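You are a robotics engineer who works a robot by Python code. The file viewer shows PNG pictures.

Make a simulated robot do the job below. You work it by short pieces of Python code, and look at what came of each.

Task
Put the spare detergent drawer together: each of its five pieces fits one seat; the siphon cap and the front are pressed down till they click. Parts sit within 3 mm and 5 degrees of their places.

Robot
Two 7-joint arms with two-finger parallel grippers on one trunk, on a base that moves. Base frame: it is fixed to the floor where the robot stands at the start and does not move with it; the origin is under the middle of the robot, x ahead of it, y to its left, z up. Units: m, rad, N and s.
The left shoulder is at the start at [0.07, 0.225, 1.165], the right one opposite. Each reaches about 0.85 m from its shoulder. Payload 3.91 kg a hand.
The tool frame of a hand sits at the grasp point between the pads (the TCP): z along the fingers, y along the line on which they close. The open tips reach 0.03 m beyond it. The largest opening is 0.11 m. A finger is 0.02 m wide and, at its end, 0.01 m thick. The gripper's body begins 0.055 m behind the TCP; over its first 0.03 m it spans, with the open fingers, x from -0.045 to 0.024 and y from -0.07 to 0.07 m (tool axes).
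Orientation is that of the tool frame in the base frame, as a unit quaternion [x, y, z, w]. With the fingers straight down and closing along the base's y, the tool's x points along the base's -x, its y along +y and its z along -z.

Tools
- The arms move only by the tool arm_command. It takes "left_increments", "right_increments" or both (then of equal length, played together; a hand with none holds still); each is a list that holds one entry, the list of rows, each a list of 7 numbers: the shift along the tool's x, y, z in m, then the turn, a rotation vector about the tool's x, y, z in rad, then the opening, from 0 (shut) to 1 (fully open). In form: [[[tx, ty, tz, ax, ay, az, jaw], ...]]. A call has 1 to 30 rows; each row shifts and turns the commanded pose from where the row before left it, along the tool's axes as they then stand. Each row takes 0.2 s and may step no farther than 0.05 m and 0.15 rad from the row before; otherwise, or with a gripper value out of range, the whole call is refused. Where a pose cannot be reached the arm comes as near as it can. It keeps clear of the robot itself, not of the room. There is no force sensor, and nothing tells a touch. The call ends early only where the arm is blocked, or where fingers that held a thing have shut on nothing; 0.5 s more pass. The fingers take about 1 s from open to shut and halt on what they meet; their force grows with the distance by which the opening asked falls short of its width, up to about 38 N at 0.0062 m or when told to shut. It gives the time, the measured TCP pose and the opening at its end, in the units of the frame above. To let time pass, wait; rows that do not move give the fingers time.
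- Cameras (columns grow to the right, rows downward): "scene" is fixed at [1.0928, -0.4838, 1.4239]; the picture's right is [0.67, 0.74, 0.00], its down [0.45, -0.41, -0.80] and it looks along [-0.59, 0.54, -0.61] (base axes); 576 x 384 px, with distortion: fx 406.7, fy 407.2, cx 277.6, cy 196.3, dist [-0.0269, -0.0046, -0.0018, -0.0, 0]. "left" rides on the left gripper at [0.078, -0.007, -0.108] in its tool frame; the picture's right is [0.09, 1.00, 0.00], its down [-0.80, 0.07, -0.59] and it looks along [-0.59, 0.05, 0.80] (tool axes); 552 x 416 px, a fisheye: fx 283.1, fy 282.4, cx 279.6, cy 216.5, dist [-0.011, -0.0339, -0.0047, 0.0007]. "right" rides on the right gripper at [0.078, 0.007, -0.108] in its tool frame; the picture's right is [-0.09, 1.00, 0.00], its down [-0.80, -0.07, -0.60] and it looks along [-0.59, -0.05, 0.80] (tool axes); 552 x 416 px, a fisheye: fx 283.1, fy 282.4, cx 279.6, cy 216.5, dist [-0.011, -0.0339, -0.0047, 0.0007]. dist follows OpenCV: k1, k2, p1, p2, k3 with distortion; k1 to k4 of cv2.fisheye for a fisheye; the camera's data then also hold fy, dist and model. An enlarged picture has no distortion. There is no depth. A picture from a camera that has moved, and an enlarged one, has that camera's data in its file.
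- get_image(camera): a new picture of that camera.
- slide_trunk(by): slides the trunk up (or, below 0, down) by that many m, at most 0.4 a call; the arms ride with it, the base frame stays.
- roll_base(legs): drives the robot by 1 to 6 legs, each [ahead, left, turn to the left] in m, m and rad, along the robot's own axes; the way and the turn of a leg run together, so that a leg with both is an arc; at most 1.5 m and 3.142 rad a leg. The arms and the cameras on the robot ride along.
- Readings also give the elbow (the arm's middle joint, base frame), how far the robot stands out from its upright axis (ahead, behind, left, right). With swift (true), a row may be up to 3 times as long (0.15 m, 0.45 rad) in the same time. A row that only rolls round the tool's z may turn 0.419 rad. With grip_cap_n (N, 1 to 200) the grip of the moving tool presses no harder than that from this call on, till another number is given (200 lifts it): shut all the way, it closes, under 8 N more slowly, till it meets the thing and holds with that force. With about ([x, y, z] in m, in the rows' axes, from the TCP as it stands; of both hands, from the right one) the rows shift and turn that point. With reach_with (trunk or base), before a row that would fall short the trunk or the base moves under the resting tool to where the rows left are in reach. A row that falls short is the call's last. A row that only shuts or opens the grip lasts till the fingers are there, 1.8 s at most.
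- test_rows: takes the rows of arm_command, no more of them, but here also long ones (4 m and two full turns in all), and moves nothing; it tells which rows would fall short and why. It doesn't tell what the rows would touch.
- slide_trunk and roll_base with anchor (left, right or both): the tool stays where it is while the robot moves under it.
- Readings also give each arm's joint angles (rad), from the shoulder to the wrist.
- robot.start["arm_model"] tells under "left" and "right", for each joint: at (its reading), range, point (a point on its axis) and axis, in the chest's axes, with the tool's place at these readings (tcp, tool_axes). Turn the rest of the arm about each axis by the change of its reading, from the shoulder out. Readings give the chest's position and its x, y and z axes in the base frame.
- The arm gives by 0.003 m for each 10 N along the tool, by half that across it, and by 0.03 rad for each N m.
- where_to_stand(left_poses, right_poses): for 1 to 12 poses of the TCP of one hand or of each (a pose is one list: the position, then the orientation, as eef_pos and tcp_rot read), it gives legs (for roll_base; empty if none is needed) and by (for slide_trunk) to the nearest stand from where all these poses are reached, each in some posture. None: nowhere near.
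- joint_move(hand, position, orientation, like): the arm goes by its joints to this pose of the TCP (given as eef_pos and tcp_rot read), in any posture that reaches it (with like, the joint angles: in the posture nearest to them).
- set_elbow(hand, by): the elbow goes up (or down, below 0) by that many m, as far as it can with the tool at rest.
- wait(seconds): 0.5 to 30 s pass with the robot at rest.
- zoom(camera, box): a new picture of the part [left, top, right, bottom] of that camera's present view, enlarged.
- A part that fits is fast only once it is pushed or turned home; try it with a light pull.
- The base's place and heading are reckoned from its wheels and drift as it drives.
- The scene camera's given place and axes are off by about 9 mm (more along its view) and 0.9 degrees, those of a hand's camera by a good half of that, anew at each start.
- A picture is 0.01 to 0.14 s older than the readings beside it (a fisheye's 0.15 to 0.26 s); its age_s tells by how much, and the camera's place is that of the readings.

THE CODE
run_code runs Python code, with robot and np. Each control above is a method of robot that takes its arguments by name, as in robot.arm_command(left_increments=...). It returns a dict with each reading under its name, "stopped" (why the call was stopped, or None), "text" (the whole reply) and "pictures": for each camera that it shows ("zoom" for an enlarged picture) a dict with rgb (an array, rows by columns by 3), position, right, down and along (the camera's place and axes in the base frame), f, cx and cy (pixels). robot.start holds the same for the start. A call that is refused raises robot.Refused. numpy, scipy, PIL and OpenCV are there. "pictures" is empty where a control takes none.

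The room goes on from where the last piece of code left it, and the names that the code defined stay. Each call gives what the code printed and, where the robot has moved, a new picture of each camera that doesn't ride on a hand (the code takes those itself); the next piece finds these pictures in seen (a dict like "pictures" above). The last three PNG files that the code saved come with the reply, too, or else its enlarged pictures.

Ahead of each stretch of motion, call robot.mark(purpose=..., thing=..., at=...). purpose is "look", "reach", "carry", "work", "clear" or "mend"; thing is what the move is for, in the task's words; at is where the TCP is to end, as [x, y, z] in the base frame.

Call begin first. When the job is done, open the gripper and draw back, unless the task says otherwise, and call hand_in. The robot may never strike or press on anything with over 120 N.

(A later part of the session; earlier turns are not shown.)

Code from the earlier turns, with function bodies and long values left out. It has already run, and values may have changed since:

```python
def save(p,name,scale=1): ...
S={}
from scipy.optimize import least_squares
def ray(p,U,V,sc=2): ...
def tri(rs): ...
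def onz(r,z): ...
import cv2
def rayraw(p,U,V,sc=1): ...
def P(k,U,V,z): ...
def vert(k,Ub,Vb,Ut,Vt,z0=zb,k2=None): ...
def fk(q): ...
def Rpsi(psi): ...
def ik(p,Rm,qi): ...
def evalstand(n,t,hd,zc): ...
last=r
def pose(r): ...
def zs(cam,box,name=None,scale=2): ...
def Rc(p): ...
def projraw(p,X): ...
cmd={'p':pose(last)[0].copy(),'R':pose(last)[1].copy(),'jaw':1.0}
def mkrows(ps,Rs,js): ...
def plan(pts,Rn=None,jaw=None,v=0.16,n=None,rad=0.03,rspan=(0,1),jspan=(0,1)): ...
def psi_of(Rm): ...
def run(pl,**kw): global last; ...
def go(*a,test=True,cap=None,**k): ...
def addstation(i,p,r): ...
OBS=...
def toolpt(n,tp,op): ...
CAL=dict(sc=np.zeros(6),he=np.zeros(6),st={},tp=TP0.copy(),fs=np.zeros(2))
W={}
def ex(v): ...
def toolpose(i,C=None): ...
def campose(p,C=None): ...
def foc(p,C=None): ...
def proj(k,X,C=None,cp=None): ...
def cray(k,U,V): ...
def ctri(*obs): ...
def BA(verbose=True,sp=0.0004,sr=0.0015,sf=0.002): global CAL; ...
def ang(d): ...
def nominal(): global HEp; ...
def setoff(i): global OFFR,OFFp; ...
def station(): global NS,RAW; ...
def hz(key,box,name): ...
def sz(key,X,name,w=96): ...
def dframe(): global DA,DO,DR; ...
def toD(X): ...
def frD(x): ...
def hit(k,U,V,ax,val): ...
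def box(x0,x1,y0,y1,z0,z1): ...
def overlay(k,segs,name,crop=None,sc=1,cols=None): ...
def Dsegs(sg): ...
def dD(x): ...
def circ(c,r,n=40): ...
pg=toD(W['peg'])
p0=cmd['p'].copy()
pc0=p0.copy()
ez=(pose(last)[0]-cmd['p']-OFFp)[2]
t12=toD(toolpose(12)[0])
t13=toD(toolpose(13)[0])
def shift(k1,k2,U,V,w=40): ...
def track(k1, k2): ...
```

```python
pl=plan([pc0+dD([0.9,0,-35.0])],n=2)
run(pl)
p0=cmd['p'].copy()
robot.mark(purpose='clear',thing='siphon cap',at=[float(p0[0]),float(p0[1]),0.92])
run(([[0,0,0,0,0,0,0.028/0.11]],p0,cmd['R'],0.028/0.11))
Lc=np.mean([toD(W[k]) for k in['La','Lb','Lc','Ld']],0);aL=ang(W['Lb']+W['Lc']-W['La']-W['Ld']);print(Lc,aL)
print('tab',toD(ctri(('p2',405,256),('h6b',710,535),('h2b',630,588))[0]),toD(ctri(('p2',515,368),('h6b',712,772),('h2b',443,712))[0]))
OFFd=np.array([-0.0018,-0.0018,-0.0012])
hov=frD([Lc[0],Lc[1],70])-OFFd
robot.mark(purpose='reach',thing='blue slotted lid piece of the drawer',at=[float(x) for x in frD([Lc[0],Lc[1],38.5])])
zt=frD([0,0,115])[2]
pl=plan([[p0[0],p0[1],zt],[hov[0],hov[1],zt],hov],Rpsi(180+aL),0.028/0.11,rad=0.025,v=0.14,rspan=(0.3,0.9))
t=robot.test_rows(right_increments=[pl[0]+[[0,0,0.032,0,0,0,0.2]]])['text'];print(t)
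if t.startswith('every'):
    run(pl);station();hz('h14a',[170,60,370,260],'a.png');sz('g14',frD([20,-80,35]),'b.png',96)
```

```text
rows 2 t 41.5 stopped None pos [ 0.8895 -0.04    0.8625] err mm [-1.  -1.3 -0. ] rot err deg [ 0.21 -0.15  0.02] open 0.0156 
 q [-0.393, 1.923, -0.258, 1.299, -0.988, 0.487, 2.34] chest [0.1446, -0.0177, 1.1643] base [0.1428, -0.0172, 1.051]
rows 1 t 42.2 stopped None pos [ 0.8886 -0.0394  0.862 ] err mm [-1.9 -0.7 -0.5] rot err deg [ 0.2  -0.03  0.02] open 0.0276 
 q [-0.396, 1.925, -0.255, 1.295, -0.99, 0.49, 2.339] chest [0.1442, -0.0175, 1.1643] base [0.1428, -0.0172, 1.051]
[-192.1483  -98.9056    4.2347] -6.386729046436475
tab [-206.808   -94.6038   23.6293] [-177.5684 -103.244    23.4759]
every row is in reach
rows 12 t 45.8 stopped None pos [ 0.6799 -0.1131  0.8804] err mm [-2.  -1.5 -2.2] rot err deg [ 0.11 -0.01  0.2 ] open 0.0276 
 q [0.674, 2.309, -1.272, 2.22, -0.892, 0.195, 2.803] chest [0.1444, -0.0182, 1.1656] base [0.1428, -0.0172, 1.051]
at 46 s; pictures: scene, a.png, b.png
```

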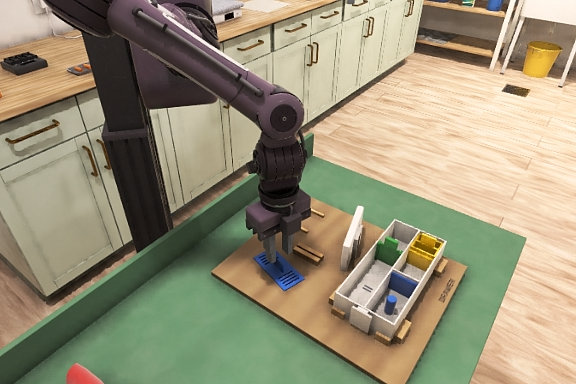

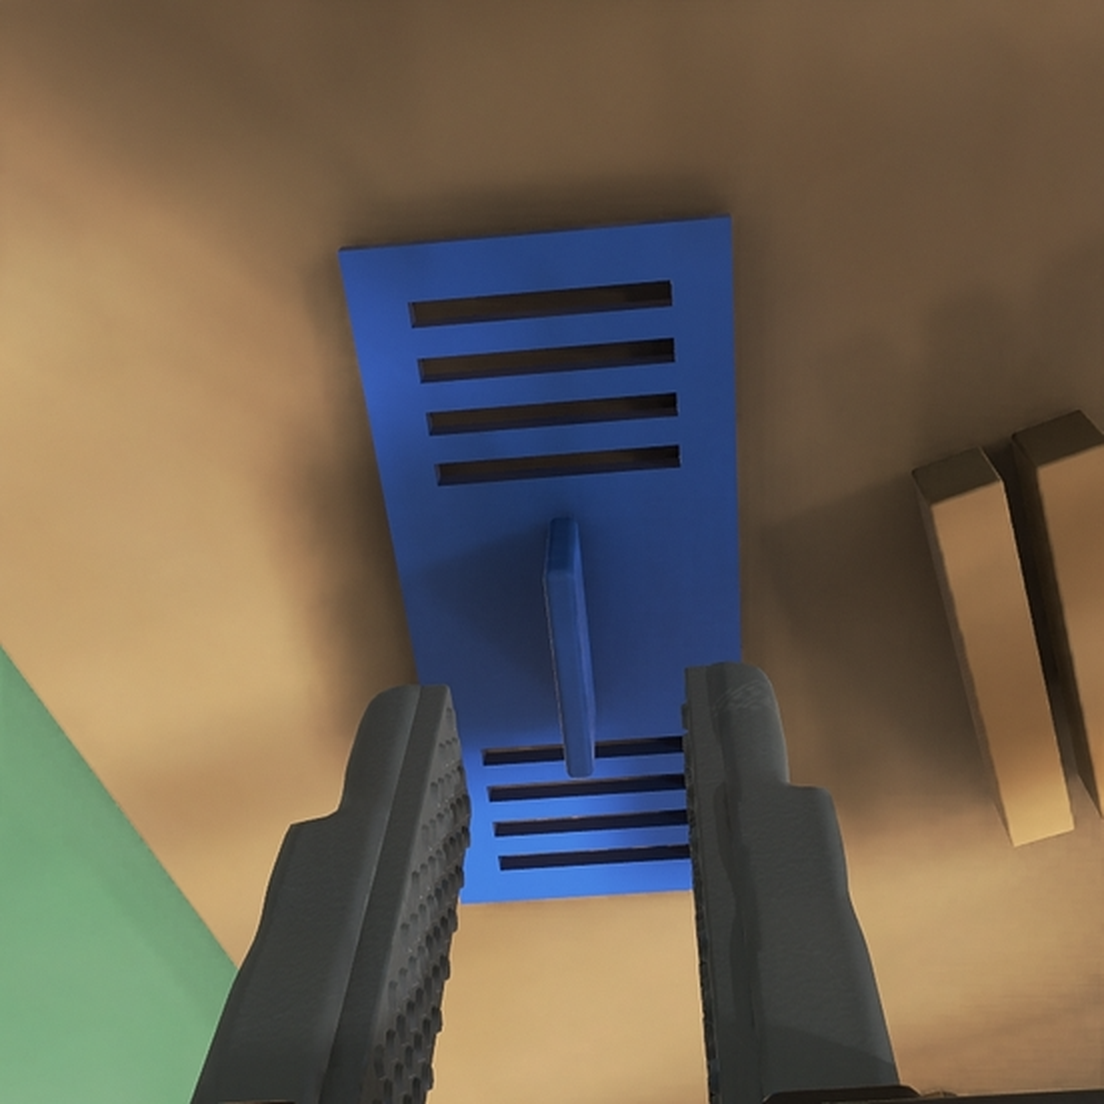

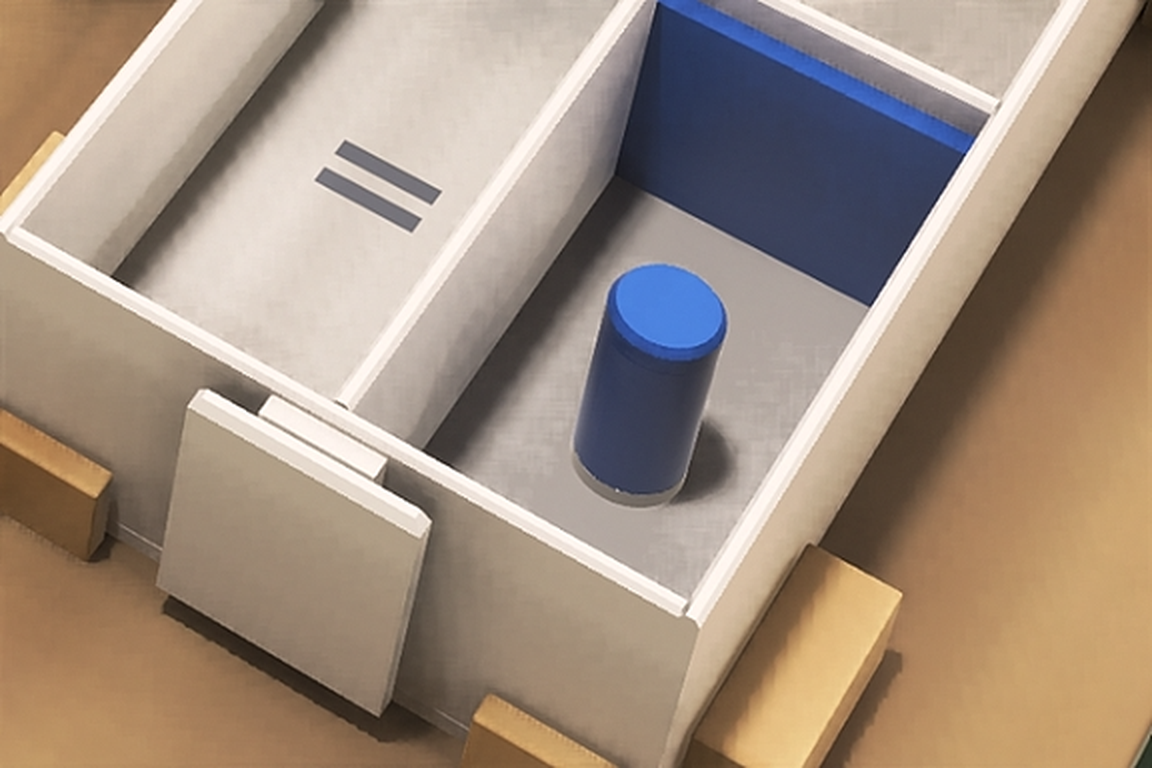

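```python
for n,uv in [('i0',(314,180)),('i2',(422,219)),('i5',(344,140)),('i6',(442,192)),('T1',(187,407)),('T2',(419,540)),('T20',(380,717))]: print(n,(np.array(uv)-proj('g14',W[n])).round(1))
print('cap top',hit('g14',669,306,1,-64.07))
OBS['La']+=[('h14a',338,251)];OBS['Ld']+=[('h14a',732,217)];OBS['k1']+=[('h14a',931,505)];OBS['k2']+=[('h14a',1001,481)]
for i,(a,b,c) in enumerate([((611,202),(408,303),(219,275)),((897,270),(672,280),(384,189)),((636,885),(499,870),(540,615)),((885,478),(680,467),(465,272)),((619,419),(438,486),(298,361))]): OBS['ls%d'%i]=[('h6b',*a),('h14a',*b),('p2',*c)]
BA(sp=0.0008);setoff(14);dframe()
Lc=np.mean([toD(W[k]) for k in['La','Lb','Lc','Ld']],0);aL=ang(W['Lb']+W['Lc']-W['La']-W['Ld']);print(Lc,aL,toD(toolpose(14)[0]))
tgt=frD([Lc[0],Lc[1],37.5])
pl=plan([tgt-OFFp],OFFR.T@Rpsi(180+aL),0.02/0.11,v=0.05)
rows=pl[0]+[[0,0,0,0,0,0,0.02/0.11],[0,0,0,0,0,0,0.0]]
if np.linalg.norm(toD(toolpose(14)[0])[:2]-Lc[:2])<4:
    run((rows,pl[1],pl[2],0.0))
    station();hz('h15a',[170,60,370,260],'a.png');sz('g15',frD([Lc[0],Lc[1],15]),'b.png',96)
```

```text
i0 [-0.5 -4.7]
i2 [-0.9 -3.8]
i5 [-1.2 -3.7]
i6 [-0.7 -3.3]
T1 [-1.2 -4.1]
T2 [-1. -2.]
T20 [-0.6 -4. ]
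cap top [ 26.77 -64.07  41.26]
Ya0 p1 [0.9 3.1]
Da h10b [1.5 2.7]
Dd dr2 [-3.5 -0. ]
cap dr3 [2.8 0.3]
cap h4c [2.1 3.2]
cap h10a [-1.3 -3.7]
k2 h3a [ 2.7 -1. ]
m1 dr1 [ 3.2 -1.1]
m1 h12b [-2.7 -1.5]
m3 h4b [2.7 0. ]
ch1 g8 [ 2.6 -0.9]
rb dr2 [-2.6 -0.1]
rc dr2 [-1.   2.6]
T2 h11a [-5.   0.6]
T10 dr1 [-2.7 -0.1]
fp h12a [-1.   2.8]
cost 126.67901899327913 430
sc [-0.009  -0.0005 -0.0091 -0.0041 -0.0033 -0.0033] [0.0013 0.0013 0.0016 0.001  0.0012 0.0011]
he [ 0.0079  0.0055 -0.0062  0.0045 -0.011  -0.0059] [0.0005 0.0001 0.0006 0.0007 0.0013 0.001 ]
tp [ 0.0237  0.0252  0.0459 -0.0644  0.0098  0.0292  0.0008] fs [-0.0007  0.0014] [0.0019 0.0014]
0 [-0.  0. -0.  0.  0. -0.]
1 [ 0.3 -0.1 -0.5 -0.3 -1.1 -0.5]
2 [ 0.8  0.1 -0.9  1.2  0.8  0.2]
3 [ 0.2  0.3 -0.2  0.8  0.4  0.4]
4 [-0.6  0.9 -0.1  0.2 -0.3  1.7]
5 [-0.   0.8  0.5 -0.6 -0.3 -0.1]
6 [-1.  -1.5  0.  -0.2  0.6 -1.5]
7 [-0.6 -0.4 -0.6  0.   0.3 -0.3]
8 [-0.3  1.1 -0.4  1.3 -1.   1.7]
9 [-0.4 -0.8  1.8 -0.9  0.   0.1]
10 [ 1.2 -0.2 -0.1  0.4  0.8 -0.3]
11 [-0.2  0.   0.4  0.8  0.4 -1.3]
12 [ 0.3 -0.5  0.2 -0.6  0.4  0.3]
13 [ 0.3 -0.5  0.6  0.2  0.2 -0.5]
14 [-0.   0.9 -0.1  0.3 -0.  -0.2]
sd first pt [0.0004 0.0003 0.0006]
true [ 0.6807 -0.1128  0.8806] psi 173.84 zaxis [-0.0003  0.0023 -1.    ] off mm [-1.26 -1.25 -2.  ] deg [0.13 0.02 0.23]
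[-192.1919  -98.9217    4.2379] -6.385223924277544 [-191.4721  -98.3515   69.179 ]
rows 6 t 47.6 stopped None pos [ 0.6793 -0.113   0.8493] err mm [-2.  -0.8 -1.6] rot err deg [-0.1   0.03 -0.04] open 0.0029 
 q [0.654, 2.229, -1.34, 2.185, -0.838, 0.12, 2.808] chest [0.1445, -0.0182, 1.1656] base [0.1428, -0.0172, 1.051]
at 48 s; pictures: scene, a.png, b.png
```

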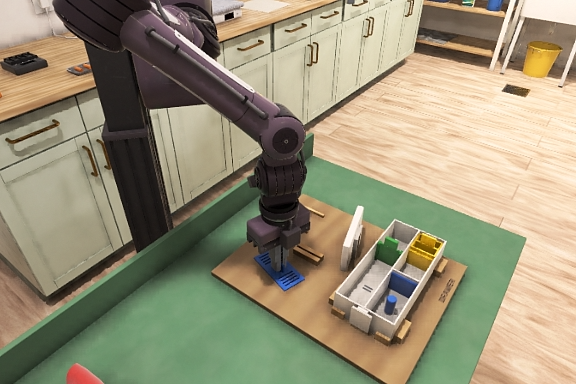

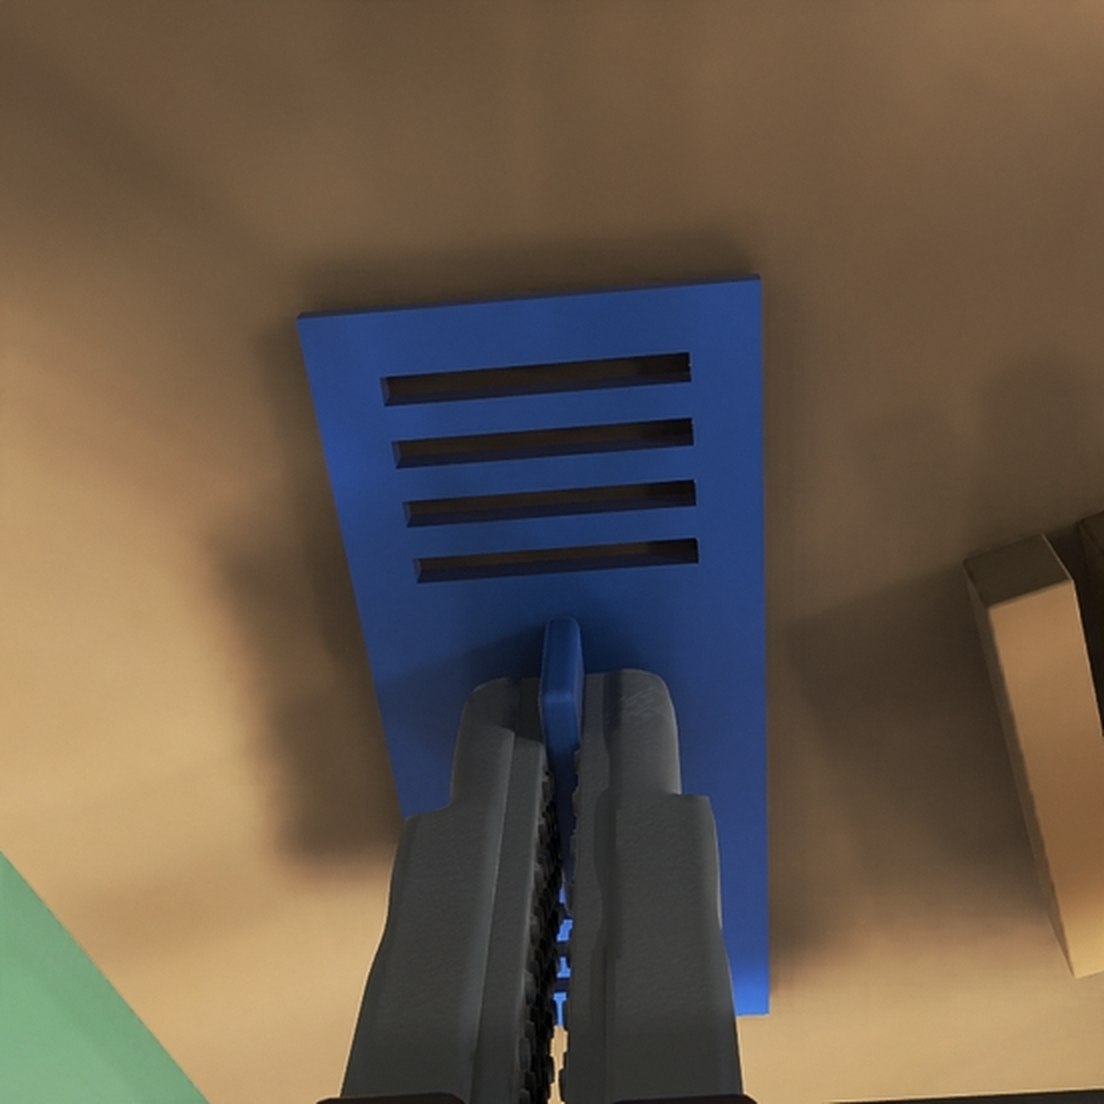

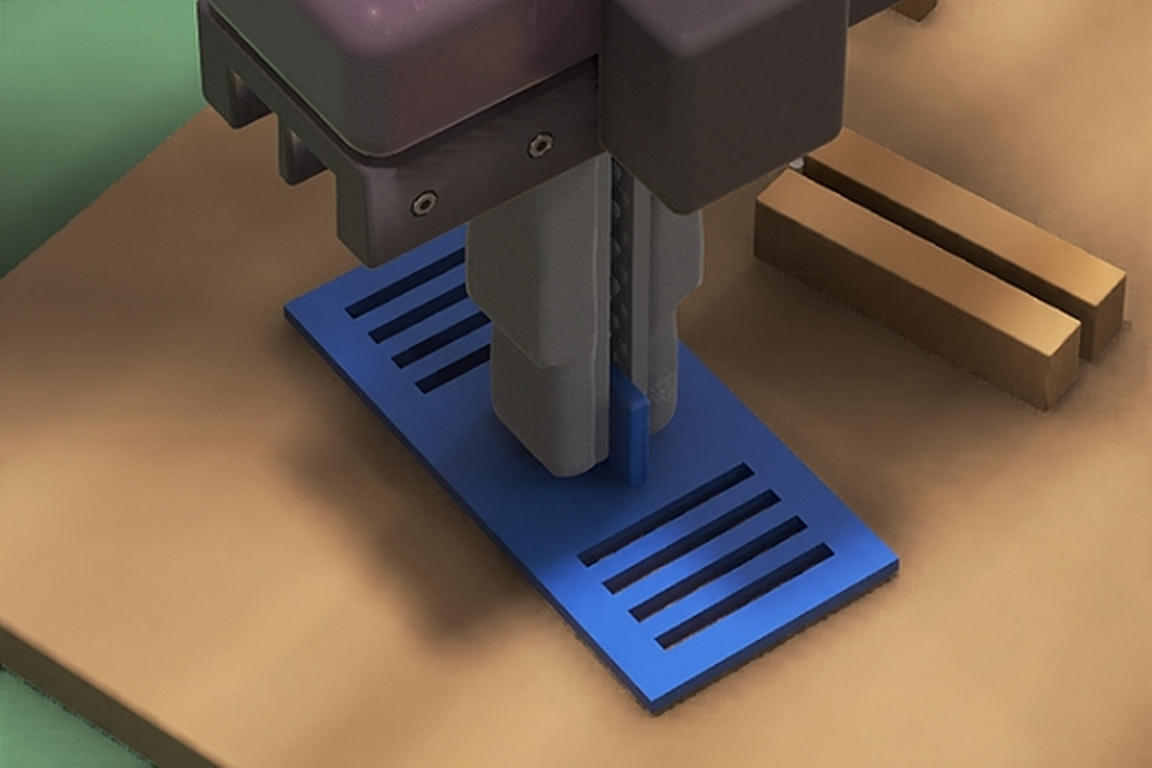

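```python
OFFd=np.array([-0.0007,-0.0014,-0.001])
hov=frD([26.4,-63.5,97])-OFFd
p0=cmd['p'].copy();zt=frD([0,0,130])[2]
pl=plan([[p0[0],p0[1],zt],[hov[0],hov[1],zt],hov],Rpsi(270+DA),rad=0.03,v=0.12,rspan=(0.15,0.9))
t=robot.test_rows(right_increments=[pl[0]])['text'];print(t)
robot.mark(purpose='carry',thing='blue slotted lid piece of the drawer',at=[float(x) for x in frD([26.4,-63.5,82.5])])
if t.startswith('every'):
    run(pl);station();hz('h16a',[170,60,370,260],'a.png');sz('g16',frD([15,-75,50]),'b.png',110);hz('h16b',[270,50,470,250],'c.png')
```

```text
every row is in reach
rows 21 t 52.9 stopped None pos [ 0.8883 -0.0402  0.9078] err mm [-1.4 -1.6 -1.6] rot err deg [ 0.09 -0.07  0.13] open 0.0029 
 q [-0.323, 2.126, -0.461, 1.389, -0.812, 0.653, 0.915] chest [0.1456, -0.017, 1.166] base [0.1428, -0.0172, 1.051]
at 53 s; pictures: scene, a.png, b.png, c.png
```

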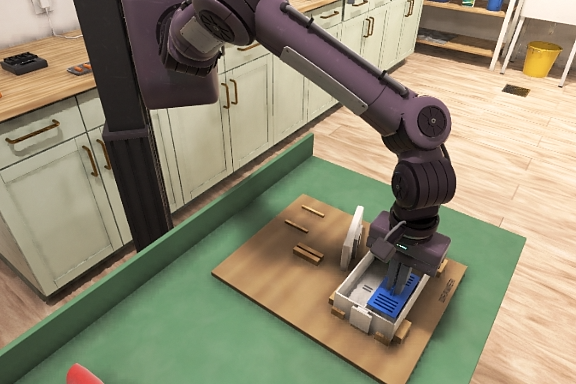

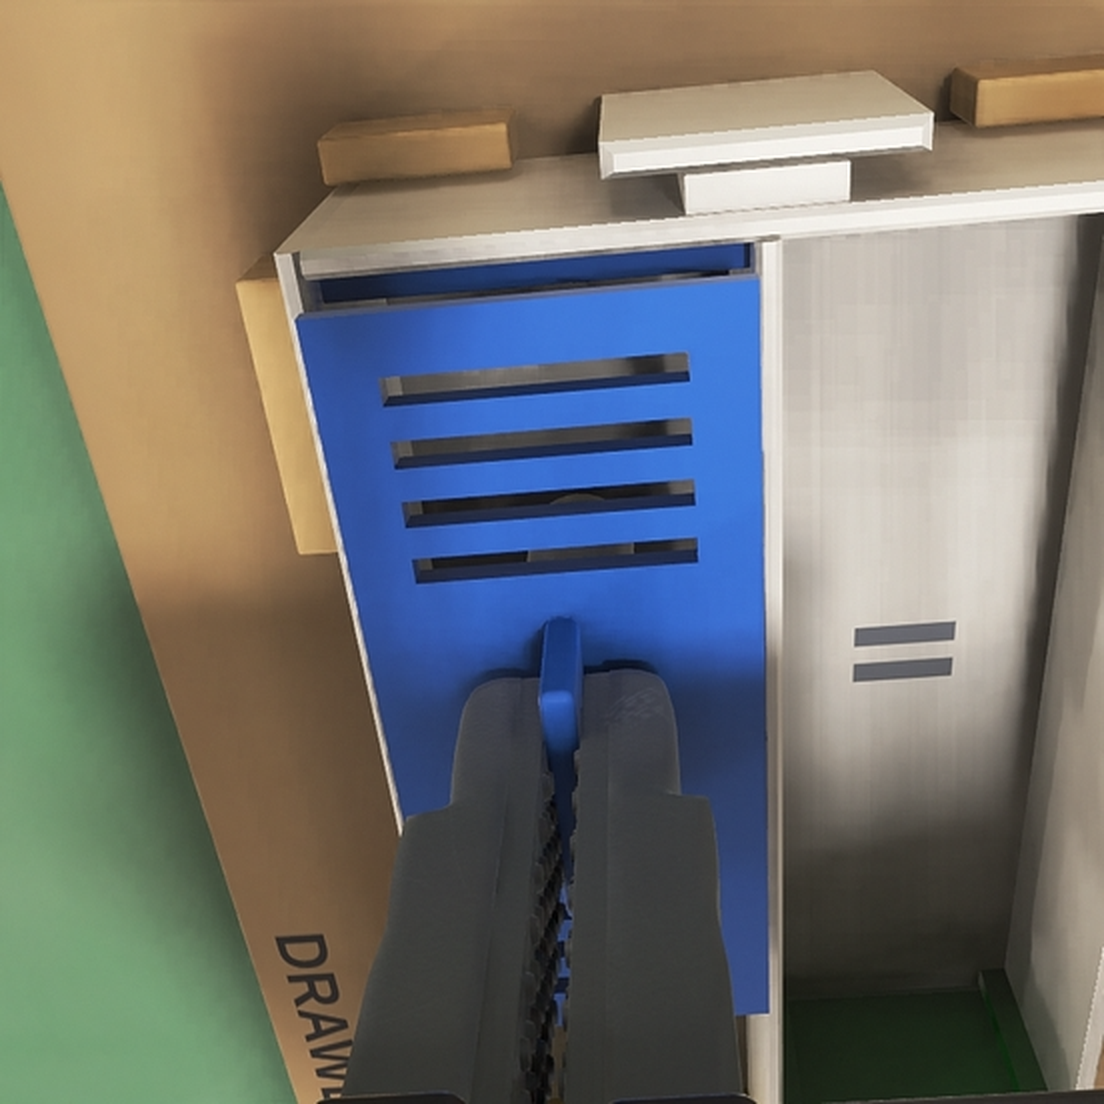

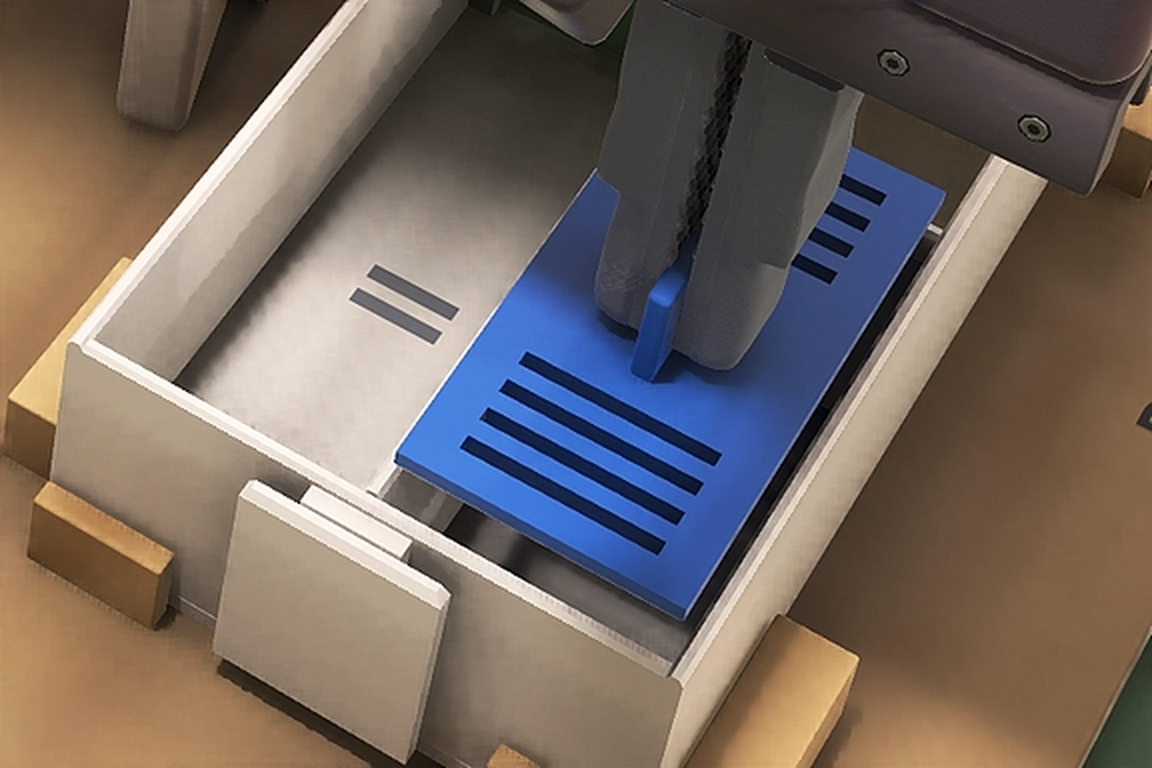

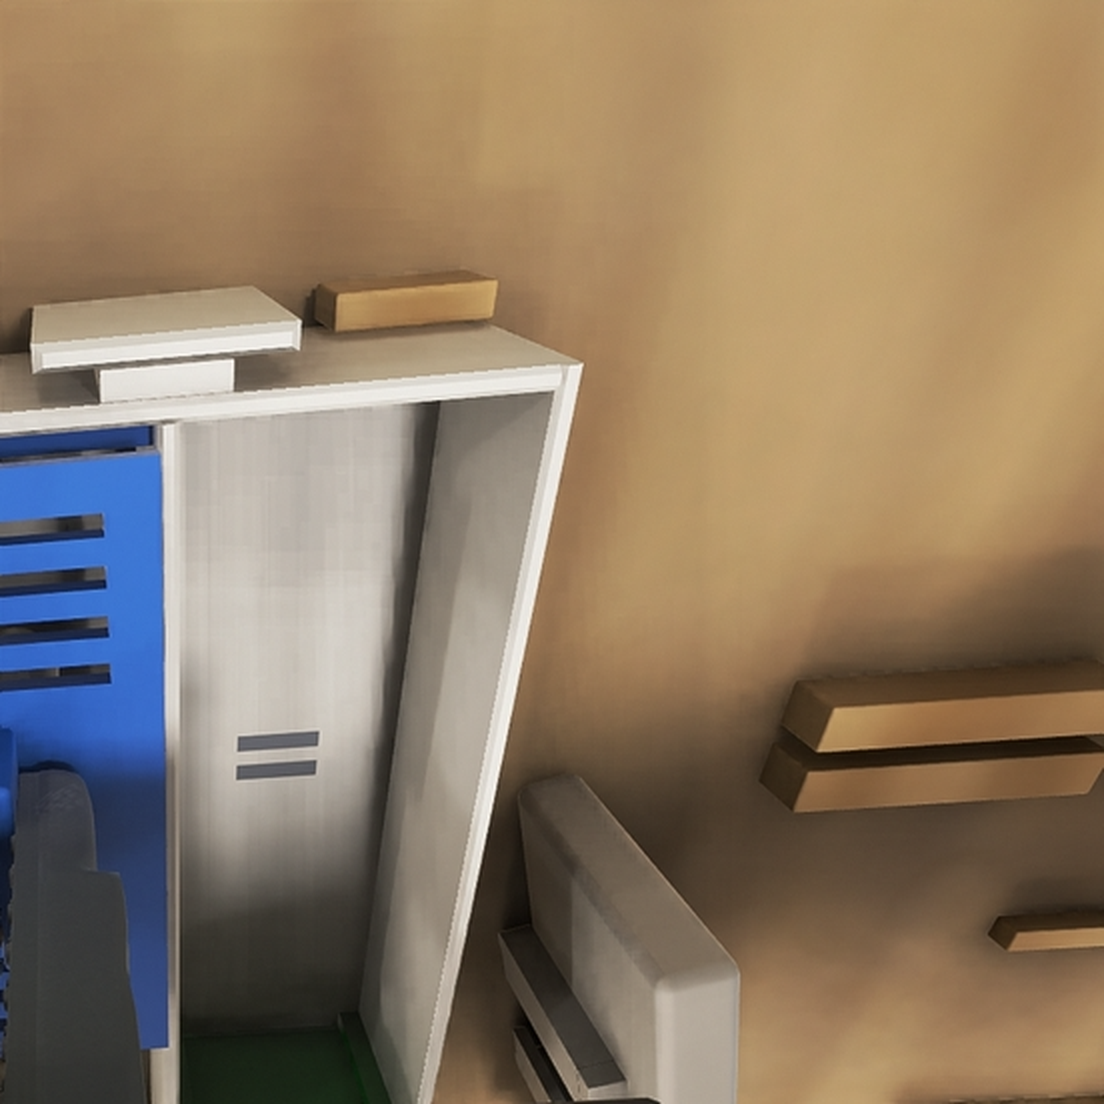

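```python
def pnp(i,obs,sp=0.001,sr=0.002):
    def f(x):
        C=dict(CAL);C['st']={i:x}
        return np.r_[np.concatenate([(proj(k,W[n],C)-[U,V])/1.2 for n,k,U,V in obs]),x[:3]/sp,x[3:]/sr]
    o=least_squares(f,np.zeros(6),x_scale=0.001,loss='soft_l1',f_scale=2);CAL['st'][i]=o.x
    print('pnp',i,(o.x*1000).round(1),'sd',(np.sqrt(np.diag(np.linalg.inv(o.jac.T@o.jac)))*1000).round(2),'maxres',np.abs(o.fun[:-6]*1.2).max().round(1))
    return toolpose(i)
tp15,tR15=pnp(15,[('La','h15a',297,320),('Ld','h15a',762,280),('Lc','h15a',768,1014),('ls0','h15a',380,378),('ls1','h15a',689,352),('ls3','h15a',698,562),('ls4','h15a',418,583)])
LT={k:tR15.T@(W[k]-tp15) for k in['La','Lb','Lc','Ld']};print(LT)
o16=[('i%d'%i,'h16a',*b) for i,b in enumerate([(956,621),(954,639),(854,646),(855,628),(953,657),(951,675),(853,682),(854,664)])]+[('T1','h16a',934,113),('T2','h16a',598,141),('T10','h16a',876,71),('T20','h16a',601,95),('N1','h16a',851,201),('N2','h16a',686,214),('Da','h16b',583,364)]
tp16,tR16=pnp(16,o16);setoff(16)
LD={k:toD(tp16+tR16@LT[k]) for k in LT}
for k in LD: print(k,LD[k].round(2))
print('centre',np.mean(list(LD.values()),0))
print('walls',hit('h16a',274,254,1,-120.1),hit('h16a',300,253,1,-120.1),hit('h16a',751,243,2,51),hit('h16a',782,239,2,51),hit('h16a',782,1000,2,51),hit('h16a',747,1050,2,51),hit('h16a',750,268,2,45),hit('h16a',324,303,2,45))
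print('scene lid',[hit('g16',u,v,2,LD[k][2]) for k,u,v in [('La',686,610),('Lb',946,194),('Ld',396,455)]])
print('scene drawer shift',[(hit('g16',u,v,2,toD(W[k])[2])-toD(W[k])).round(2) for k,u,v in [('i0',349,299),('i2',442,333),('i5',375,264),('i6',460,309),('T1',240,496),('T2',440,611),('T20',407,764),('N1',312,486)]])
```

```text
pnp 15 [ 0.7 -0.3  0.1 -0.2  0.5  3.8] sd [0.1  0.11 0.27 1.97 1.84 1.58] maxres 1.8
{'La': array([ 0.0523, -0.0246,  0.0336]), 'Lb': array([-0.0521, -0.0246,  0.0334]), 'Lc': array([-0.0521,  0.0247,  0.0331]), 'Ld': array([0.0523, 0.0248, 0.0335])}
pnp 16 [ 1.3 -0.5 -0.1 -0.1 -0.7  0.4] sd [0.14 0.1  0.25 1.38 1.55 0.97] maxres 2.8
true [ 0.8894 -0.0399  0.9076] psi 280.38 zaxis [ 0.0005  0.0013 -1.    ] off mm [-0.28 -1.22 -1.83] deg [ 0.07 -0.03  0.21]
La [  51.63 -115.55   62.48]
Lb [ 51.23 -11.12  62.88]
Lc [  1.96 -11.38  63.11]
Ld [   2.24 -115.73   62.63]
centre [ 26.7668 -63.4486  62.7773]
walls [  55.43 -120.1    51.42] [  52.35 -120.1    52.1 ] [   2.26 -116.97   51.  ] [  -1.18 -117.1    51.  ] [-1.08 -2.78 51.  ] [ 4.82  8.2  51.  ] [   1.96 -113.07   45.  ] [  52.42 -113.18   45.  ]
scene lid [array([  50.94, -114.69,   62.48]), array([ 50.84, -10.83,  62.88]), array([   2.  , -115.6 ,   62.63])]
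scene drawer shift [array([-0.51,  0.86,  0.  ]), array([-0.54,  0.56, -0.  ]), array([-0.56,  0.7 , -0.  ]), array([-0.44,  0.69, -0.  ]), array([-0.32,  0.67, -0.  ]), array([-0.29,  0.31,  0.  ]), array([-0.35,  0.8 , -0.  ]), array([-0.38,  0.57,  0.  ])]
at 53 s; pictures: none, as the robot has not moved
```

```python
p0=cmd['p'].copy()
go([p0+dD([0.15,-0.55,-2.5]),p0+dD([0.15,-0.55,-15.2])],ex([0,0,-0.0033])@cmd['R'],v=0.016,rad=0.002,rspan=(0,0.4))
station();hz('h17a',[170,60,370,260],'a.png');sz('g17',frD([15,-75,50]),'b.png',110);hz('h17b',[370,170,490,290],'c.png')
```

```text
rows 5 t 54.1 stopped None pos [ 0.8896 -0.0394  0.8946] err mm [-0.3 -0.3  0.4] rot err deg [ 0.  0. -0.] open 0.0029 
 q [-0.363, 2.1, -0.44, 1.37, -0.799, 0.637, 0.922] chest [0.1452, -0.017, 1.1661] base [0.1428, -0.0172, 1.051]
at 54 s; pictures: scene, a.png, b.png, c.png
```

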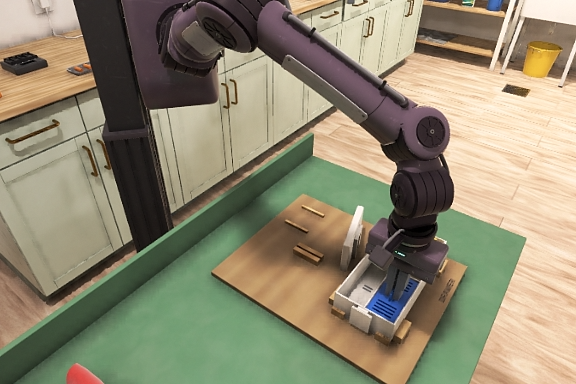

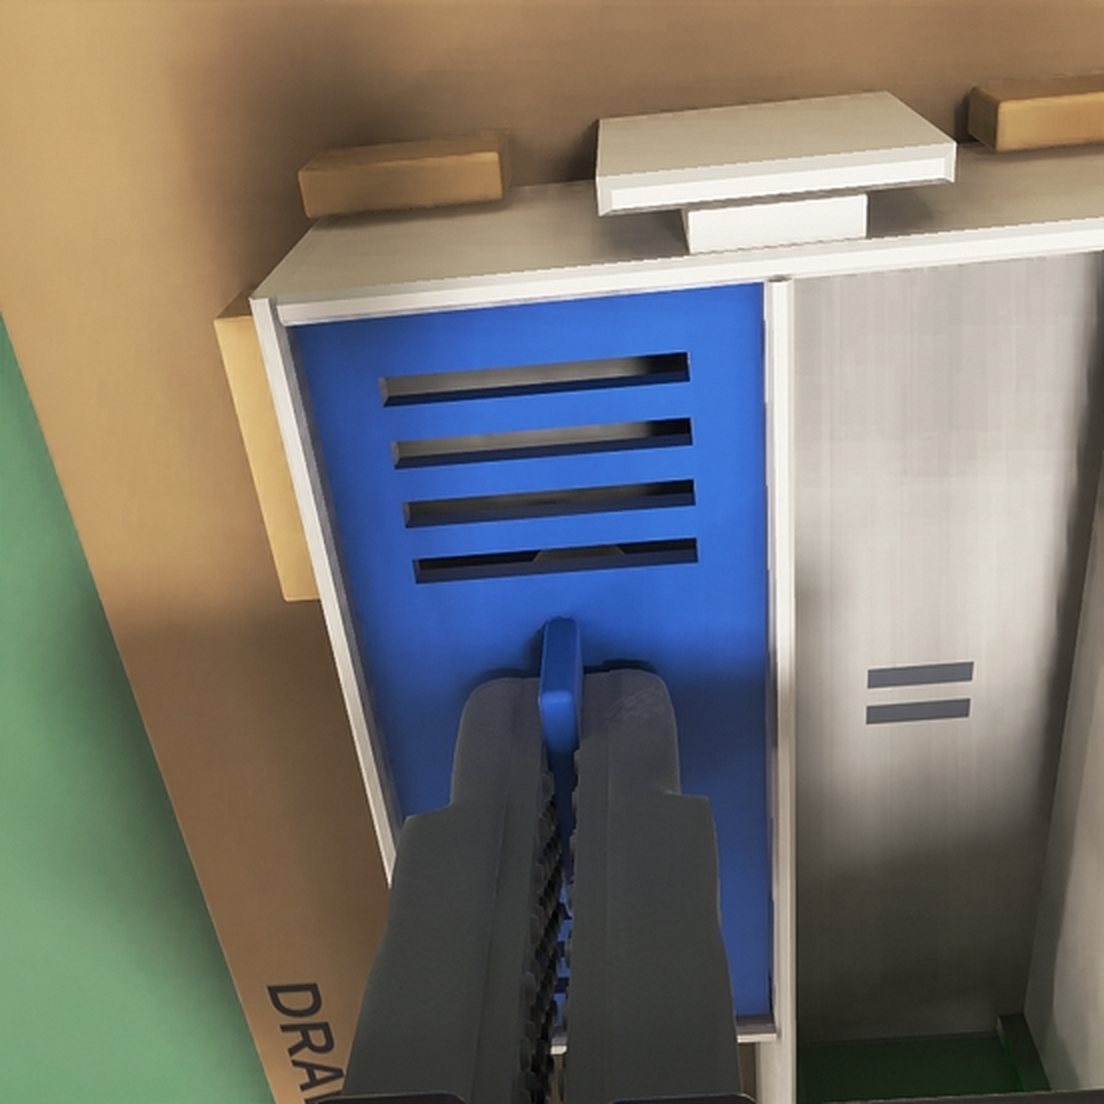

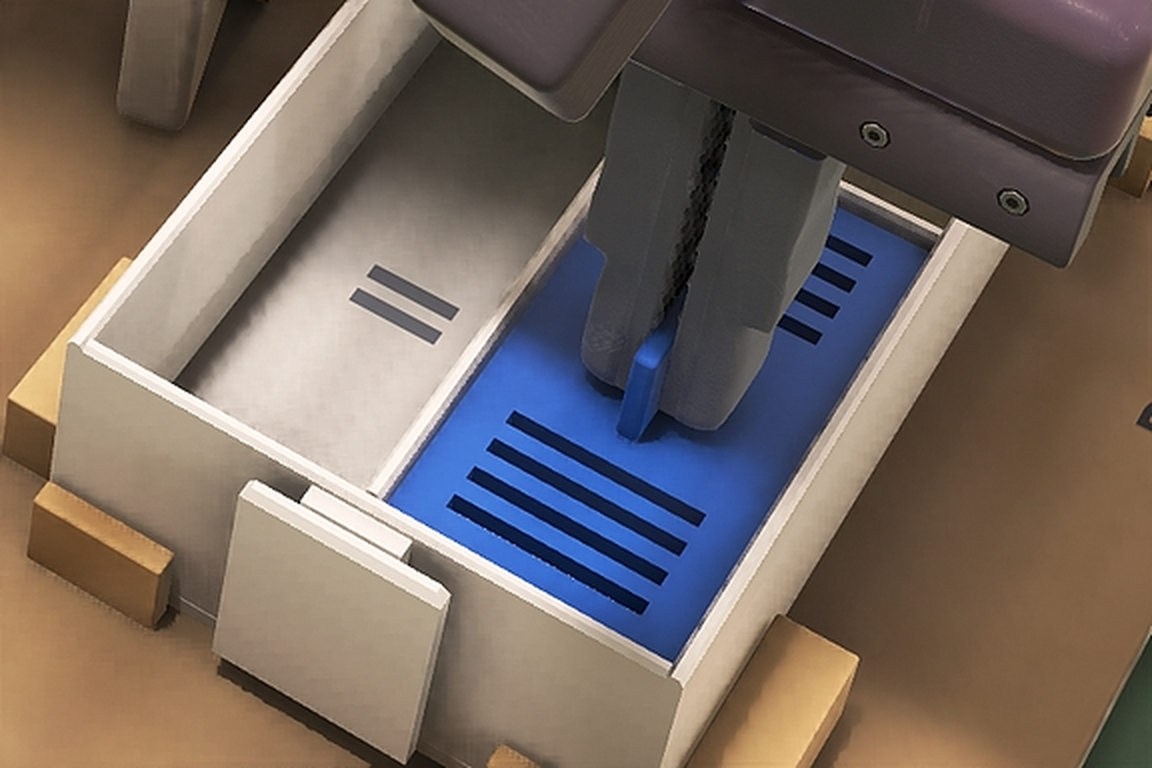

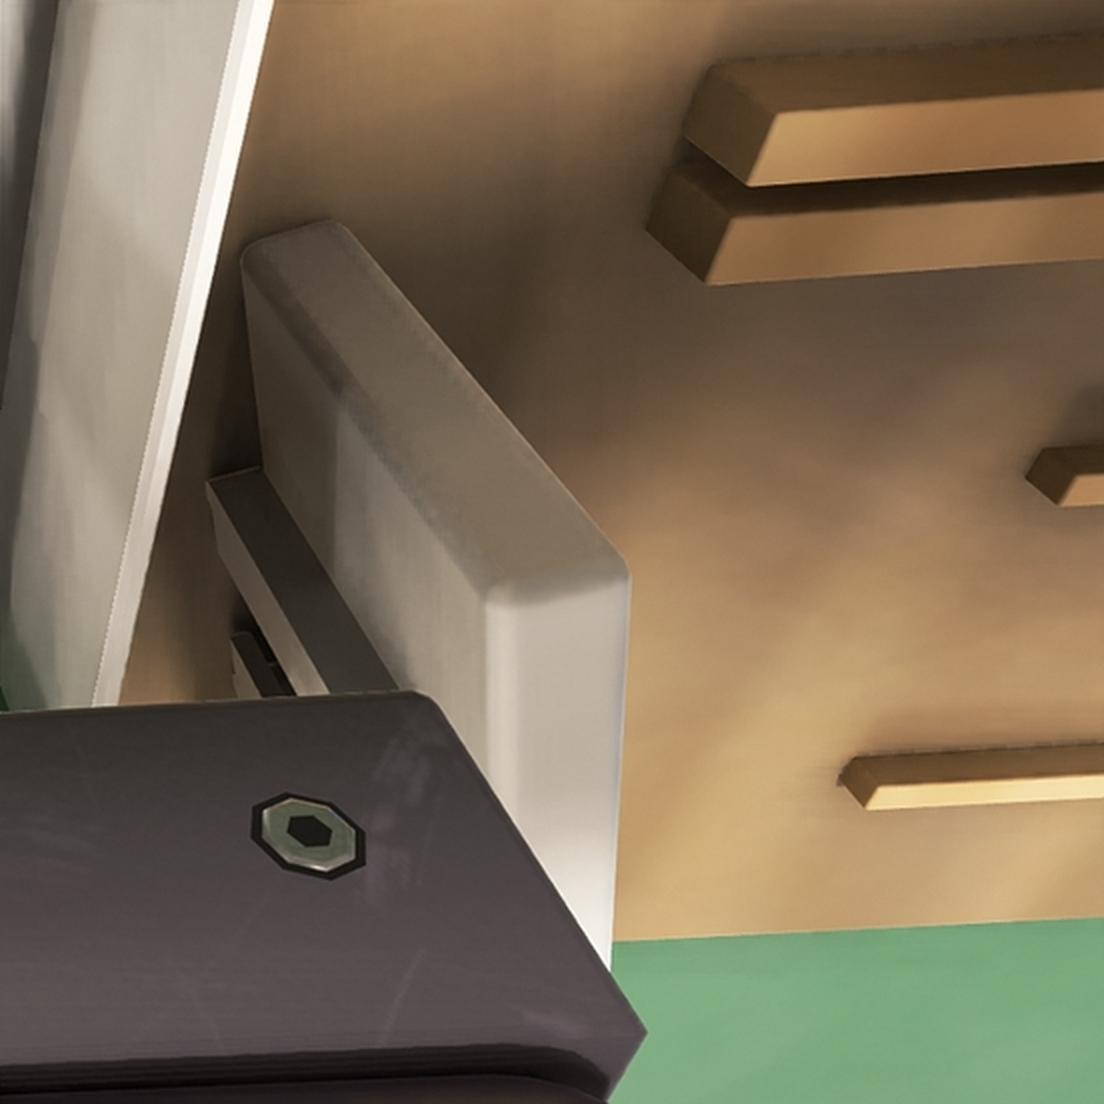

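```python
o17=[('i%d'%i,'h17a',*b) for i,b in enumerate([(974,661),(972,681),(867,688),(868,669),(971,698),(969,717),(866,724),(867,705)])]+[('T1','h17a',957,143),('T2','h17a',595,177),('T10','h17a',888,92),('T20','h17a',599,119),('N1','h17a',868,238),('N2','h17a',691,253)]
tp17,tR17=pnp(17,o17)
print([toD(tp17+tR17@LT[k]).round(2) for k in LT])
ch=np.array([toD(W['ch%d'%i]) for i in range(4)]);print(ch)
u=(ch[2]+ch[3]-ch[0]-ch[1]);u[2]=0;u/=np.linalg.norm(u);w=np.array([u[1],-u[0],0]);aF=ang(u);print(aF)
FO=(ch[1]+ch[2])/2-7.4*w;FO[2]=0;FR=np.array([u,w,[0,0,1]]).T
def Fsegs(sg,O=None,Rm=None):
    O=FO if O is None else O;Rm=FR if Rm is None else Rm
    return [(frD(O+Rm@np.array(a)),frD(O+Rm@np.array(b))) for a,b in sg]
FM1=box(-65,65,-14,0,0.5,68.5);FM2=box(-24,24,0,7.4,3,55.3)
overlay('h4d',[Fsegs(FM1),Fsegs(FM2)],'a.png');overlay('p3',[Fsegs(FM1),Fsegs(FM2)],'b.png');overlay('h1a',[Fsegs(FM1)],'c.png')
```

```text
pnp 17 [-0.2 -0.7  0.1  1.9  0.8  0.5] sd [0.12 0.09 0.27 1.52 1.53 0.96] maxres 3.5
[array([  51.54, -117.07,   49.13]), array([ 51.86, -12.64,  49.66]), array([  2.59, -12.56,  49.98]), array([   2.15, -116.91,   49.37])]
[[ -91.8842   12.4652   54.8452]
 [ -84.6562   14.6401   55.6125]
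 [ -97.9808   60.5703   55.3452]
 [-105.0533   58.4072   55.2926]]
106.08621800854385
at 54 s; pictures: a.png, b.png, c.png
```

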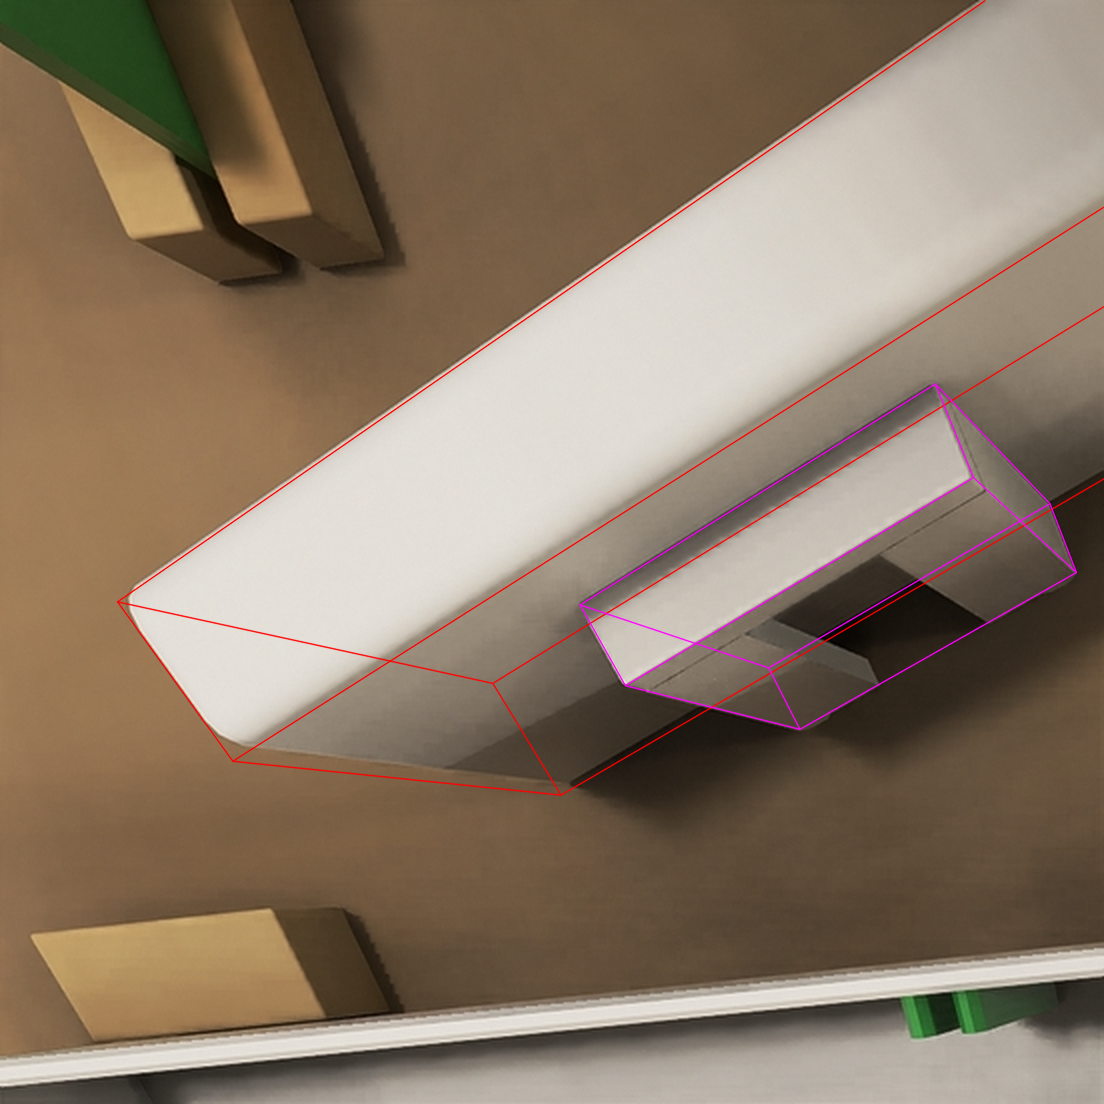

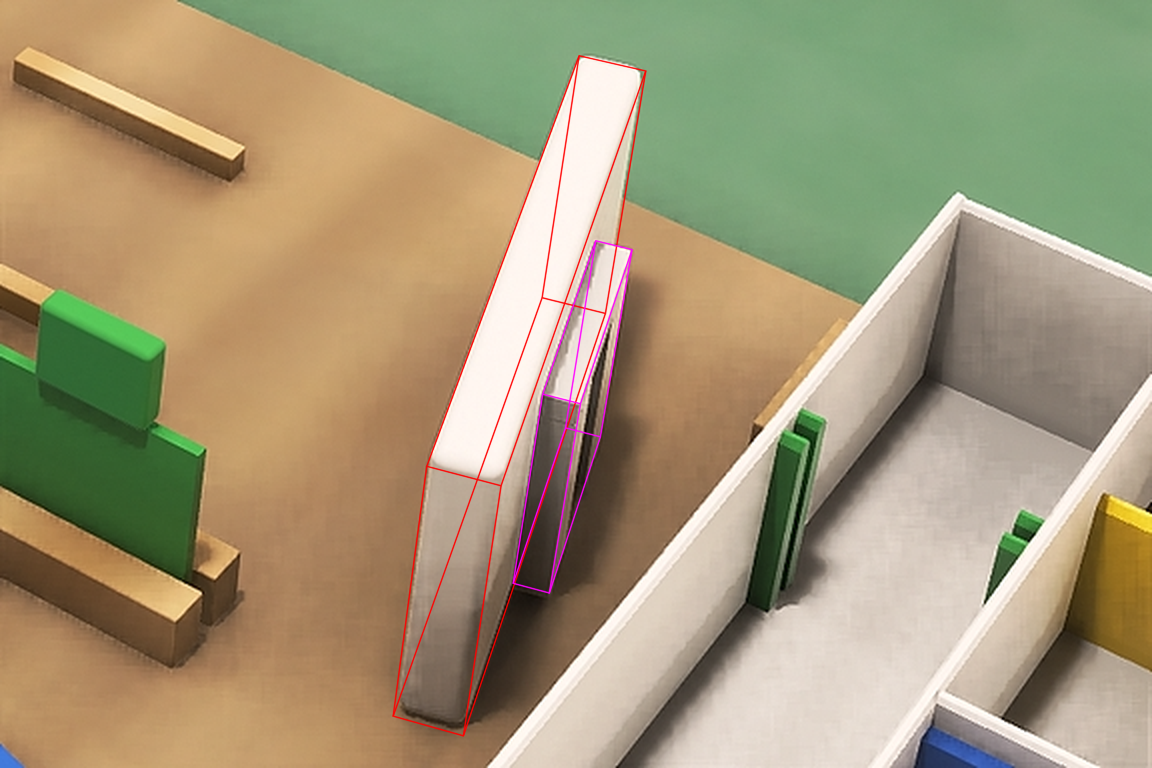

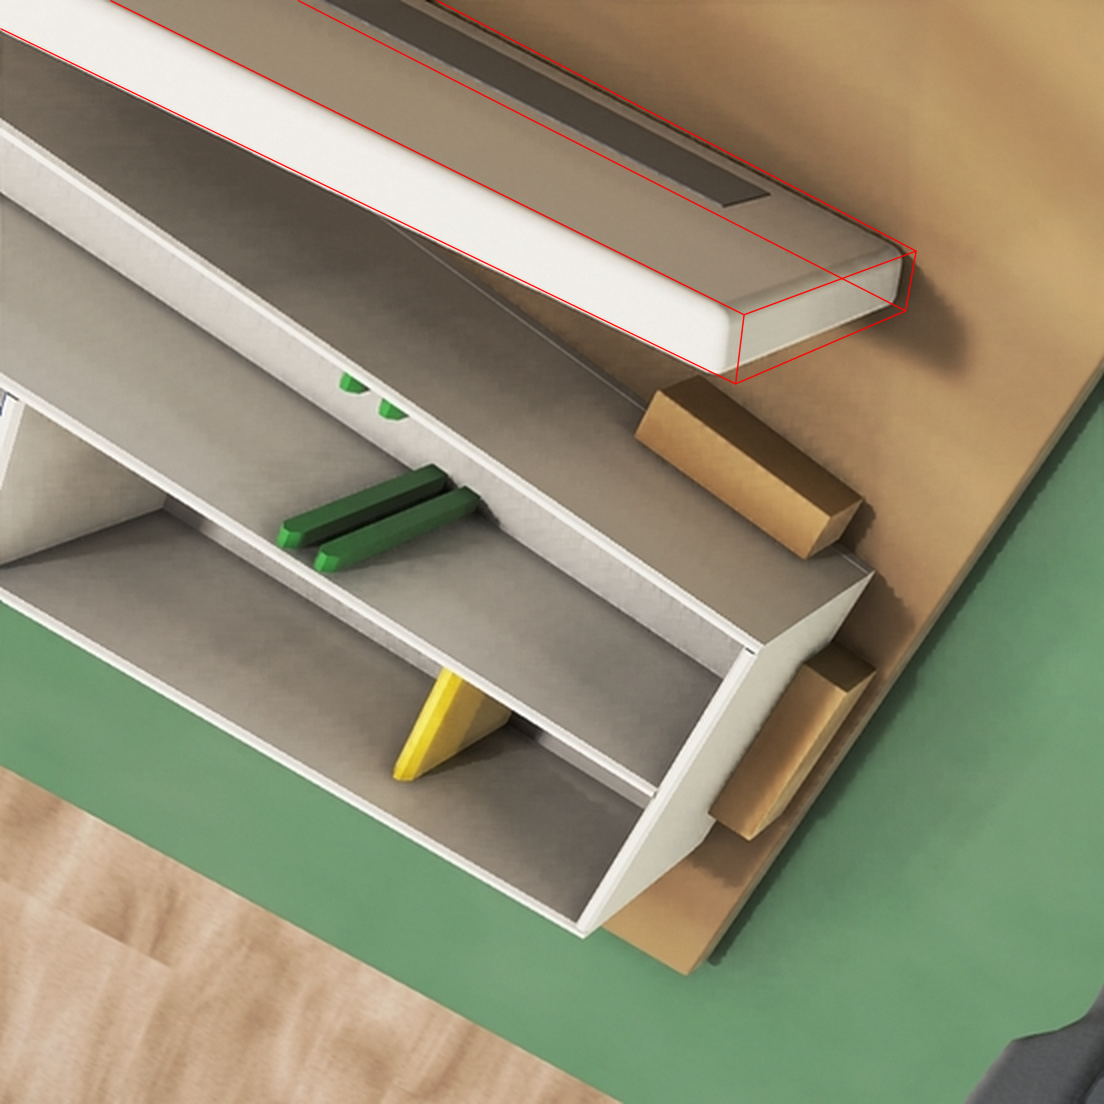

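```python
p0=cmd['p'].copy()
robot.mark(purpose='clear',thing='blue slotted lid piece of the drawer',at=[float(p0[0]),float(p0[1]),0.93])
run(([[0,0,0,0,0,0,0.018/0.11]],p0,cmd['R'],0.018/0.11))
Fg=FO-7*w;OFFd=np.array([-0.0012,-0.0012,-0.0012])
hov=frD([Fg[0],Fg[1],113])-OFFd
robot.mark(purpose='reach',thing='front',at=[float(x) for x in frD([Fg[0],Fg[1],86.8])])
zt=frD([0,0,135])[2]
pl=plan([[p0[0],p0[1],zt],[hov[0],hov[1],zt],hov],Rpsi(180+DA+aF),0.034/0.11,rad=0.025,v=0.13,rspan=(0.3,0.9),jspan=(0.3,0.7))
t=robot.test_rows(right_increments=[pl[0]+[[0,0,0.028,0,0,0,0.3]]])['text'];print(t)
if t.startswith('every'):
    run(pl);station();hz('h18a',[150,40,390,280],'a.png');sz('g18',frD([10,-60,45]),'b.png',120);hz('h18b',[60,40,260,240],'c.png')
```

```text
rows 1 t 55.0 stopped None pos [ 0.888  -0.0399  0.8923] err mm [-1.9 -0.8 -1.9] rot err deg [-0.01  0.16 -0.  ] open 0.018 
 q [-0.363, 2.098, -0.44, 1.372, -0.799, 0.635, 0.922] chest [0.1455, -0.0171, 1.166] base [0.1428, -0.0172, 1.051]
every row is in reach
rows 9 t 57.2 stopped None pos [0.7425 0.0345 0.9253] err mm [-1.   1.  -0.3] rot err deg [-0.06 -0.1  -0.17] open 0.0329 
 q [-0.021, 2.262, -0.473, 1.997, -0.841, 0.435, 1.026] chest [0.1453, -0.0164, 1.1638] base [0.1428, -0.0172, 1.051]
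at 57 s; pictures: scene, a.png, b.png, c.png
```

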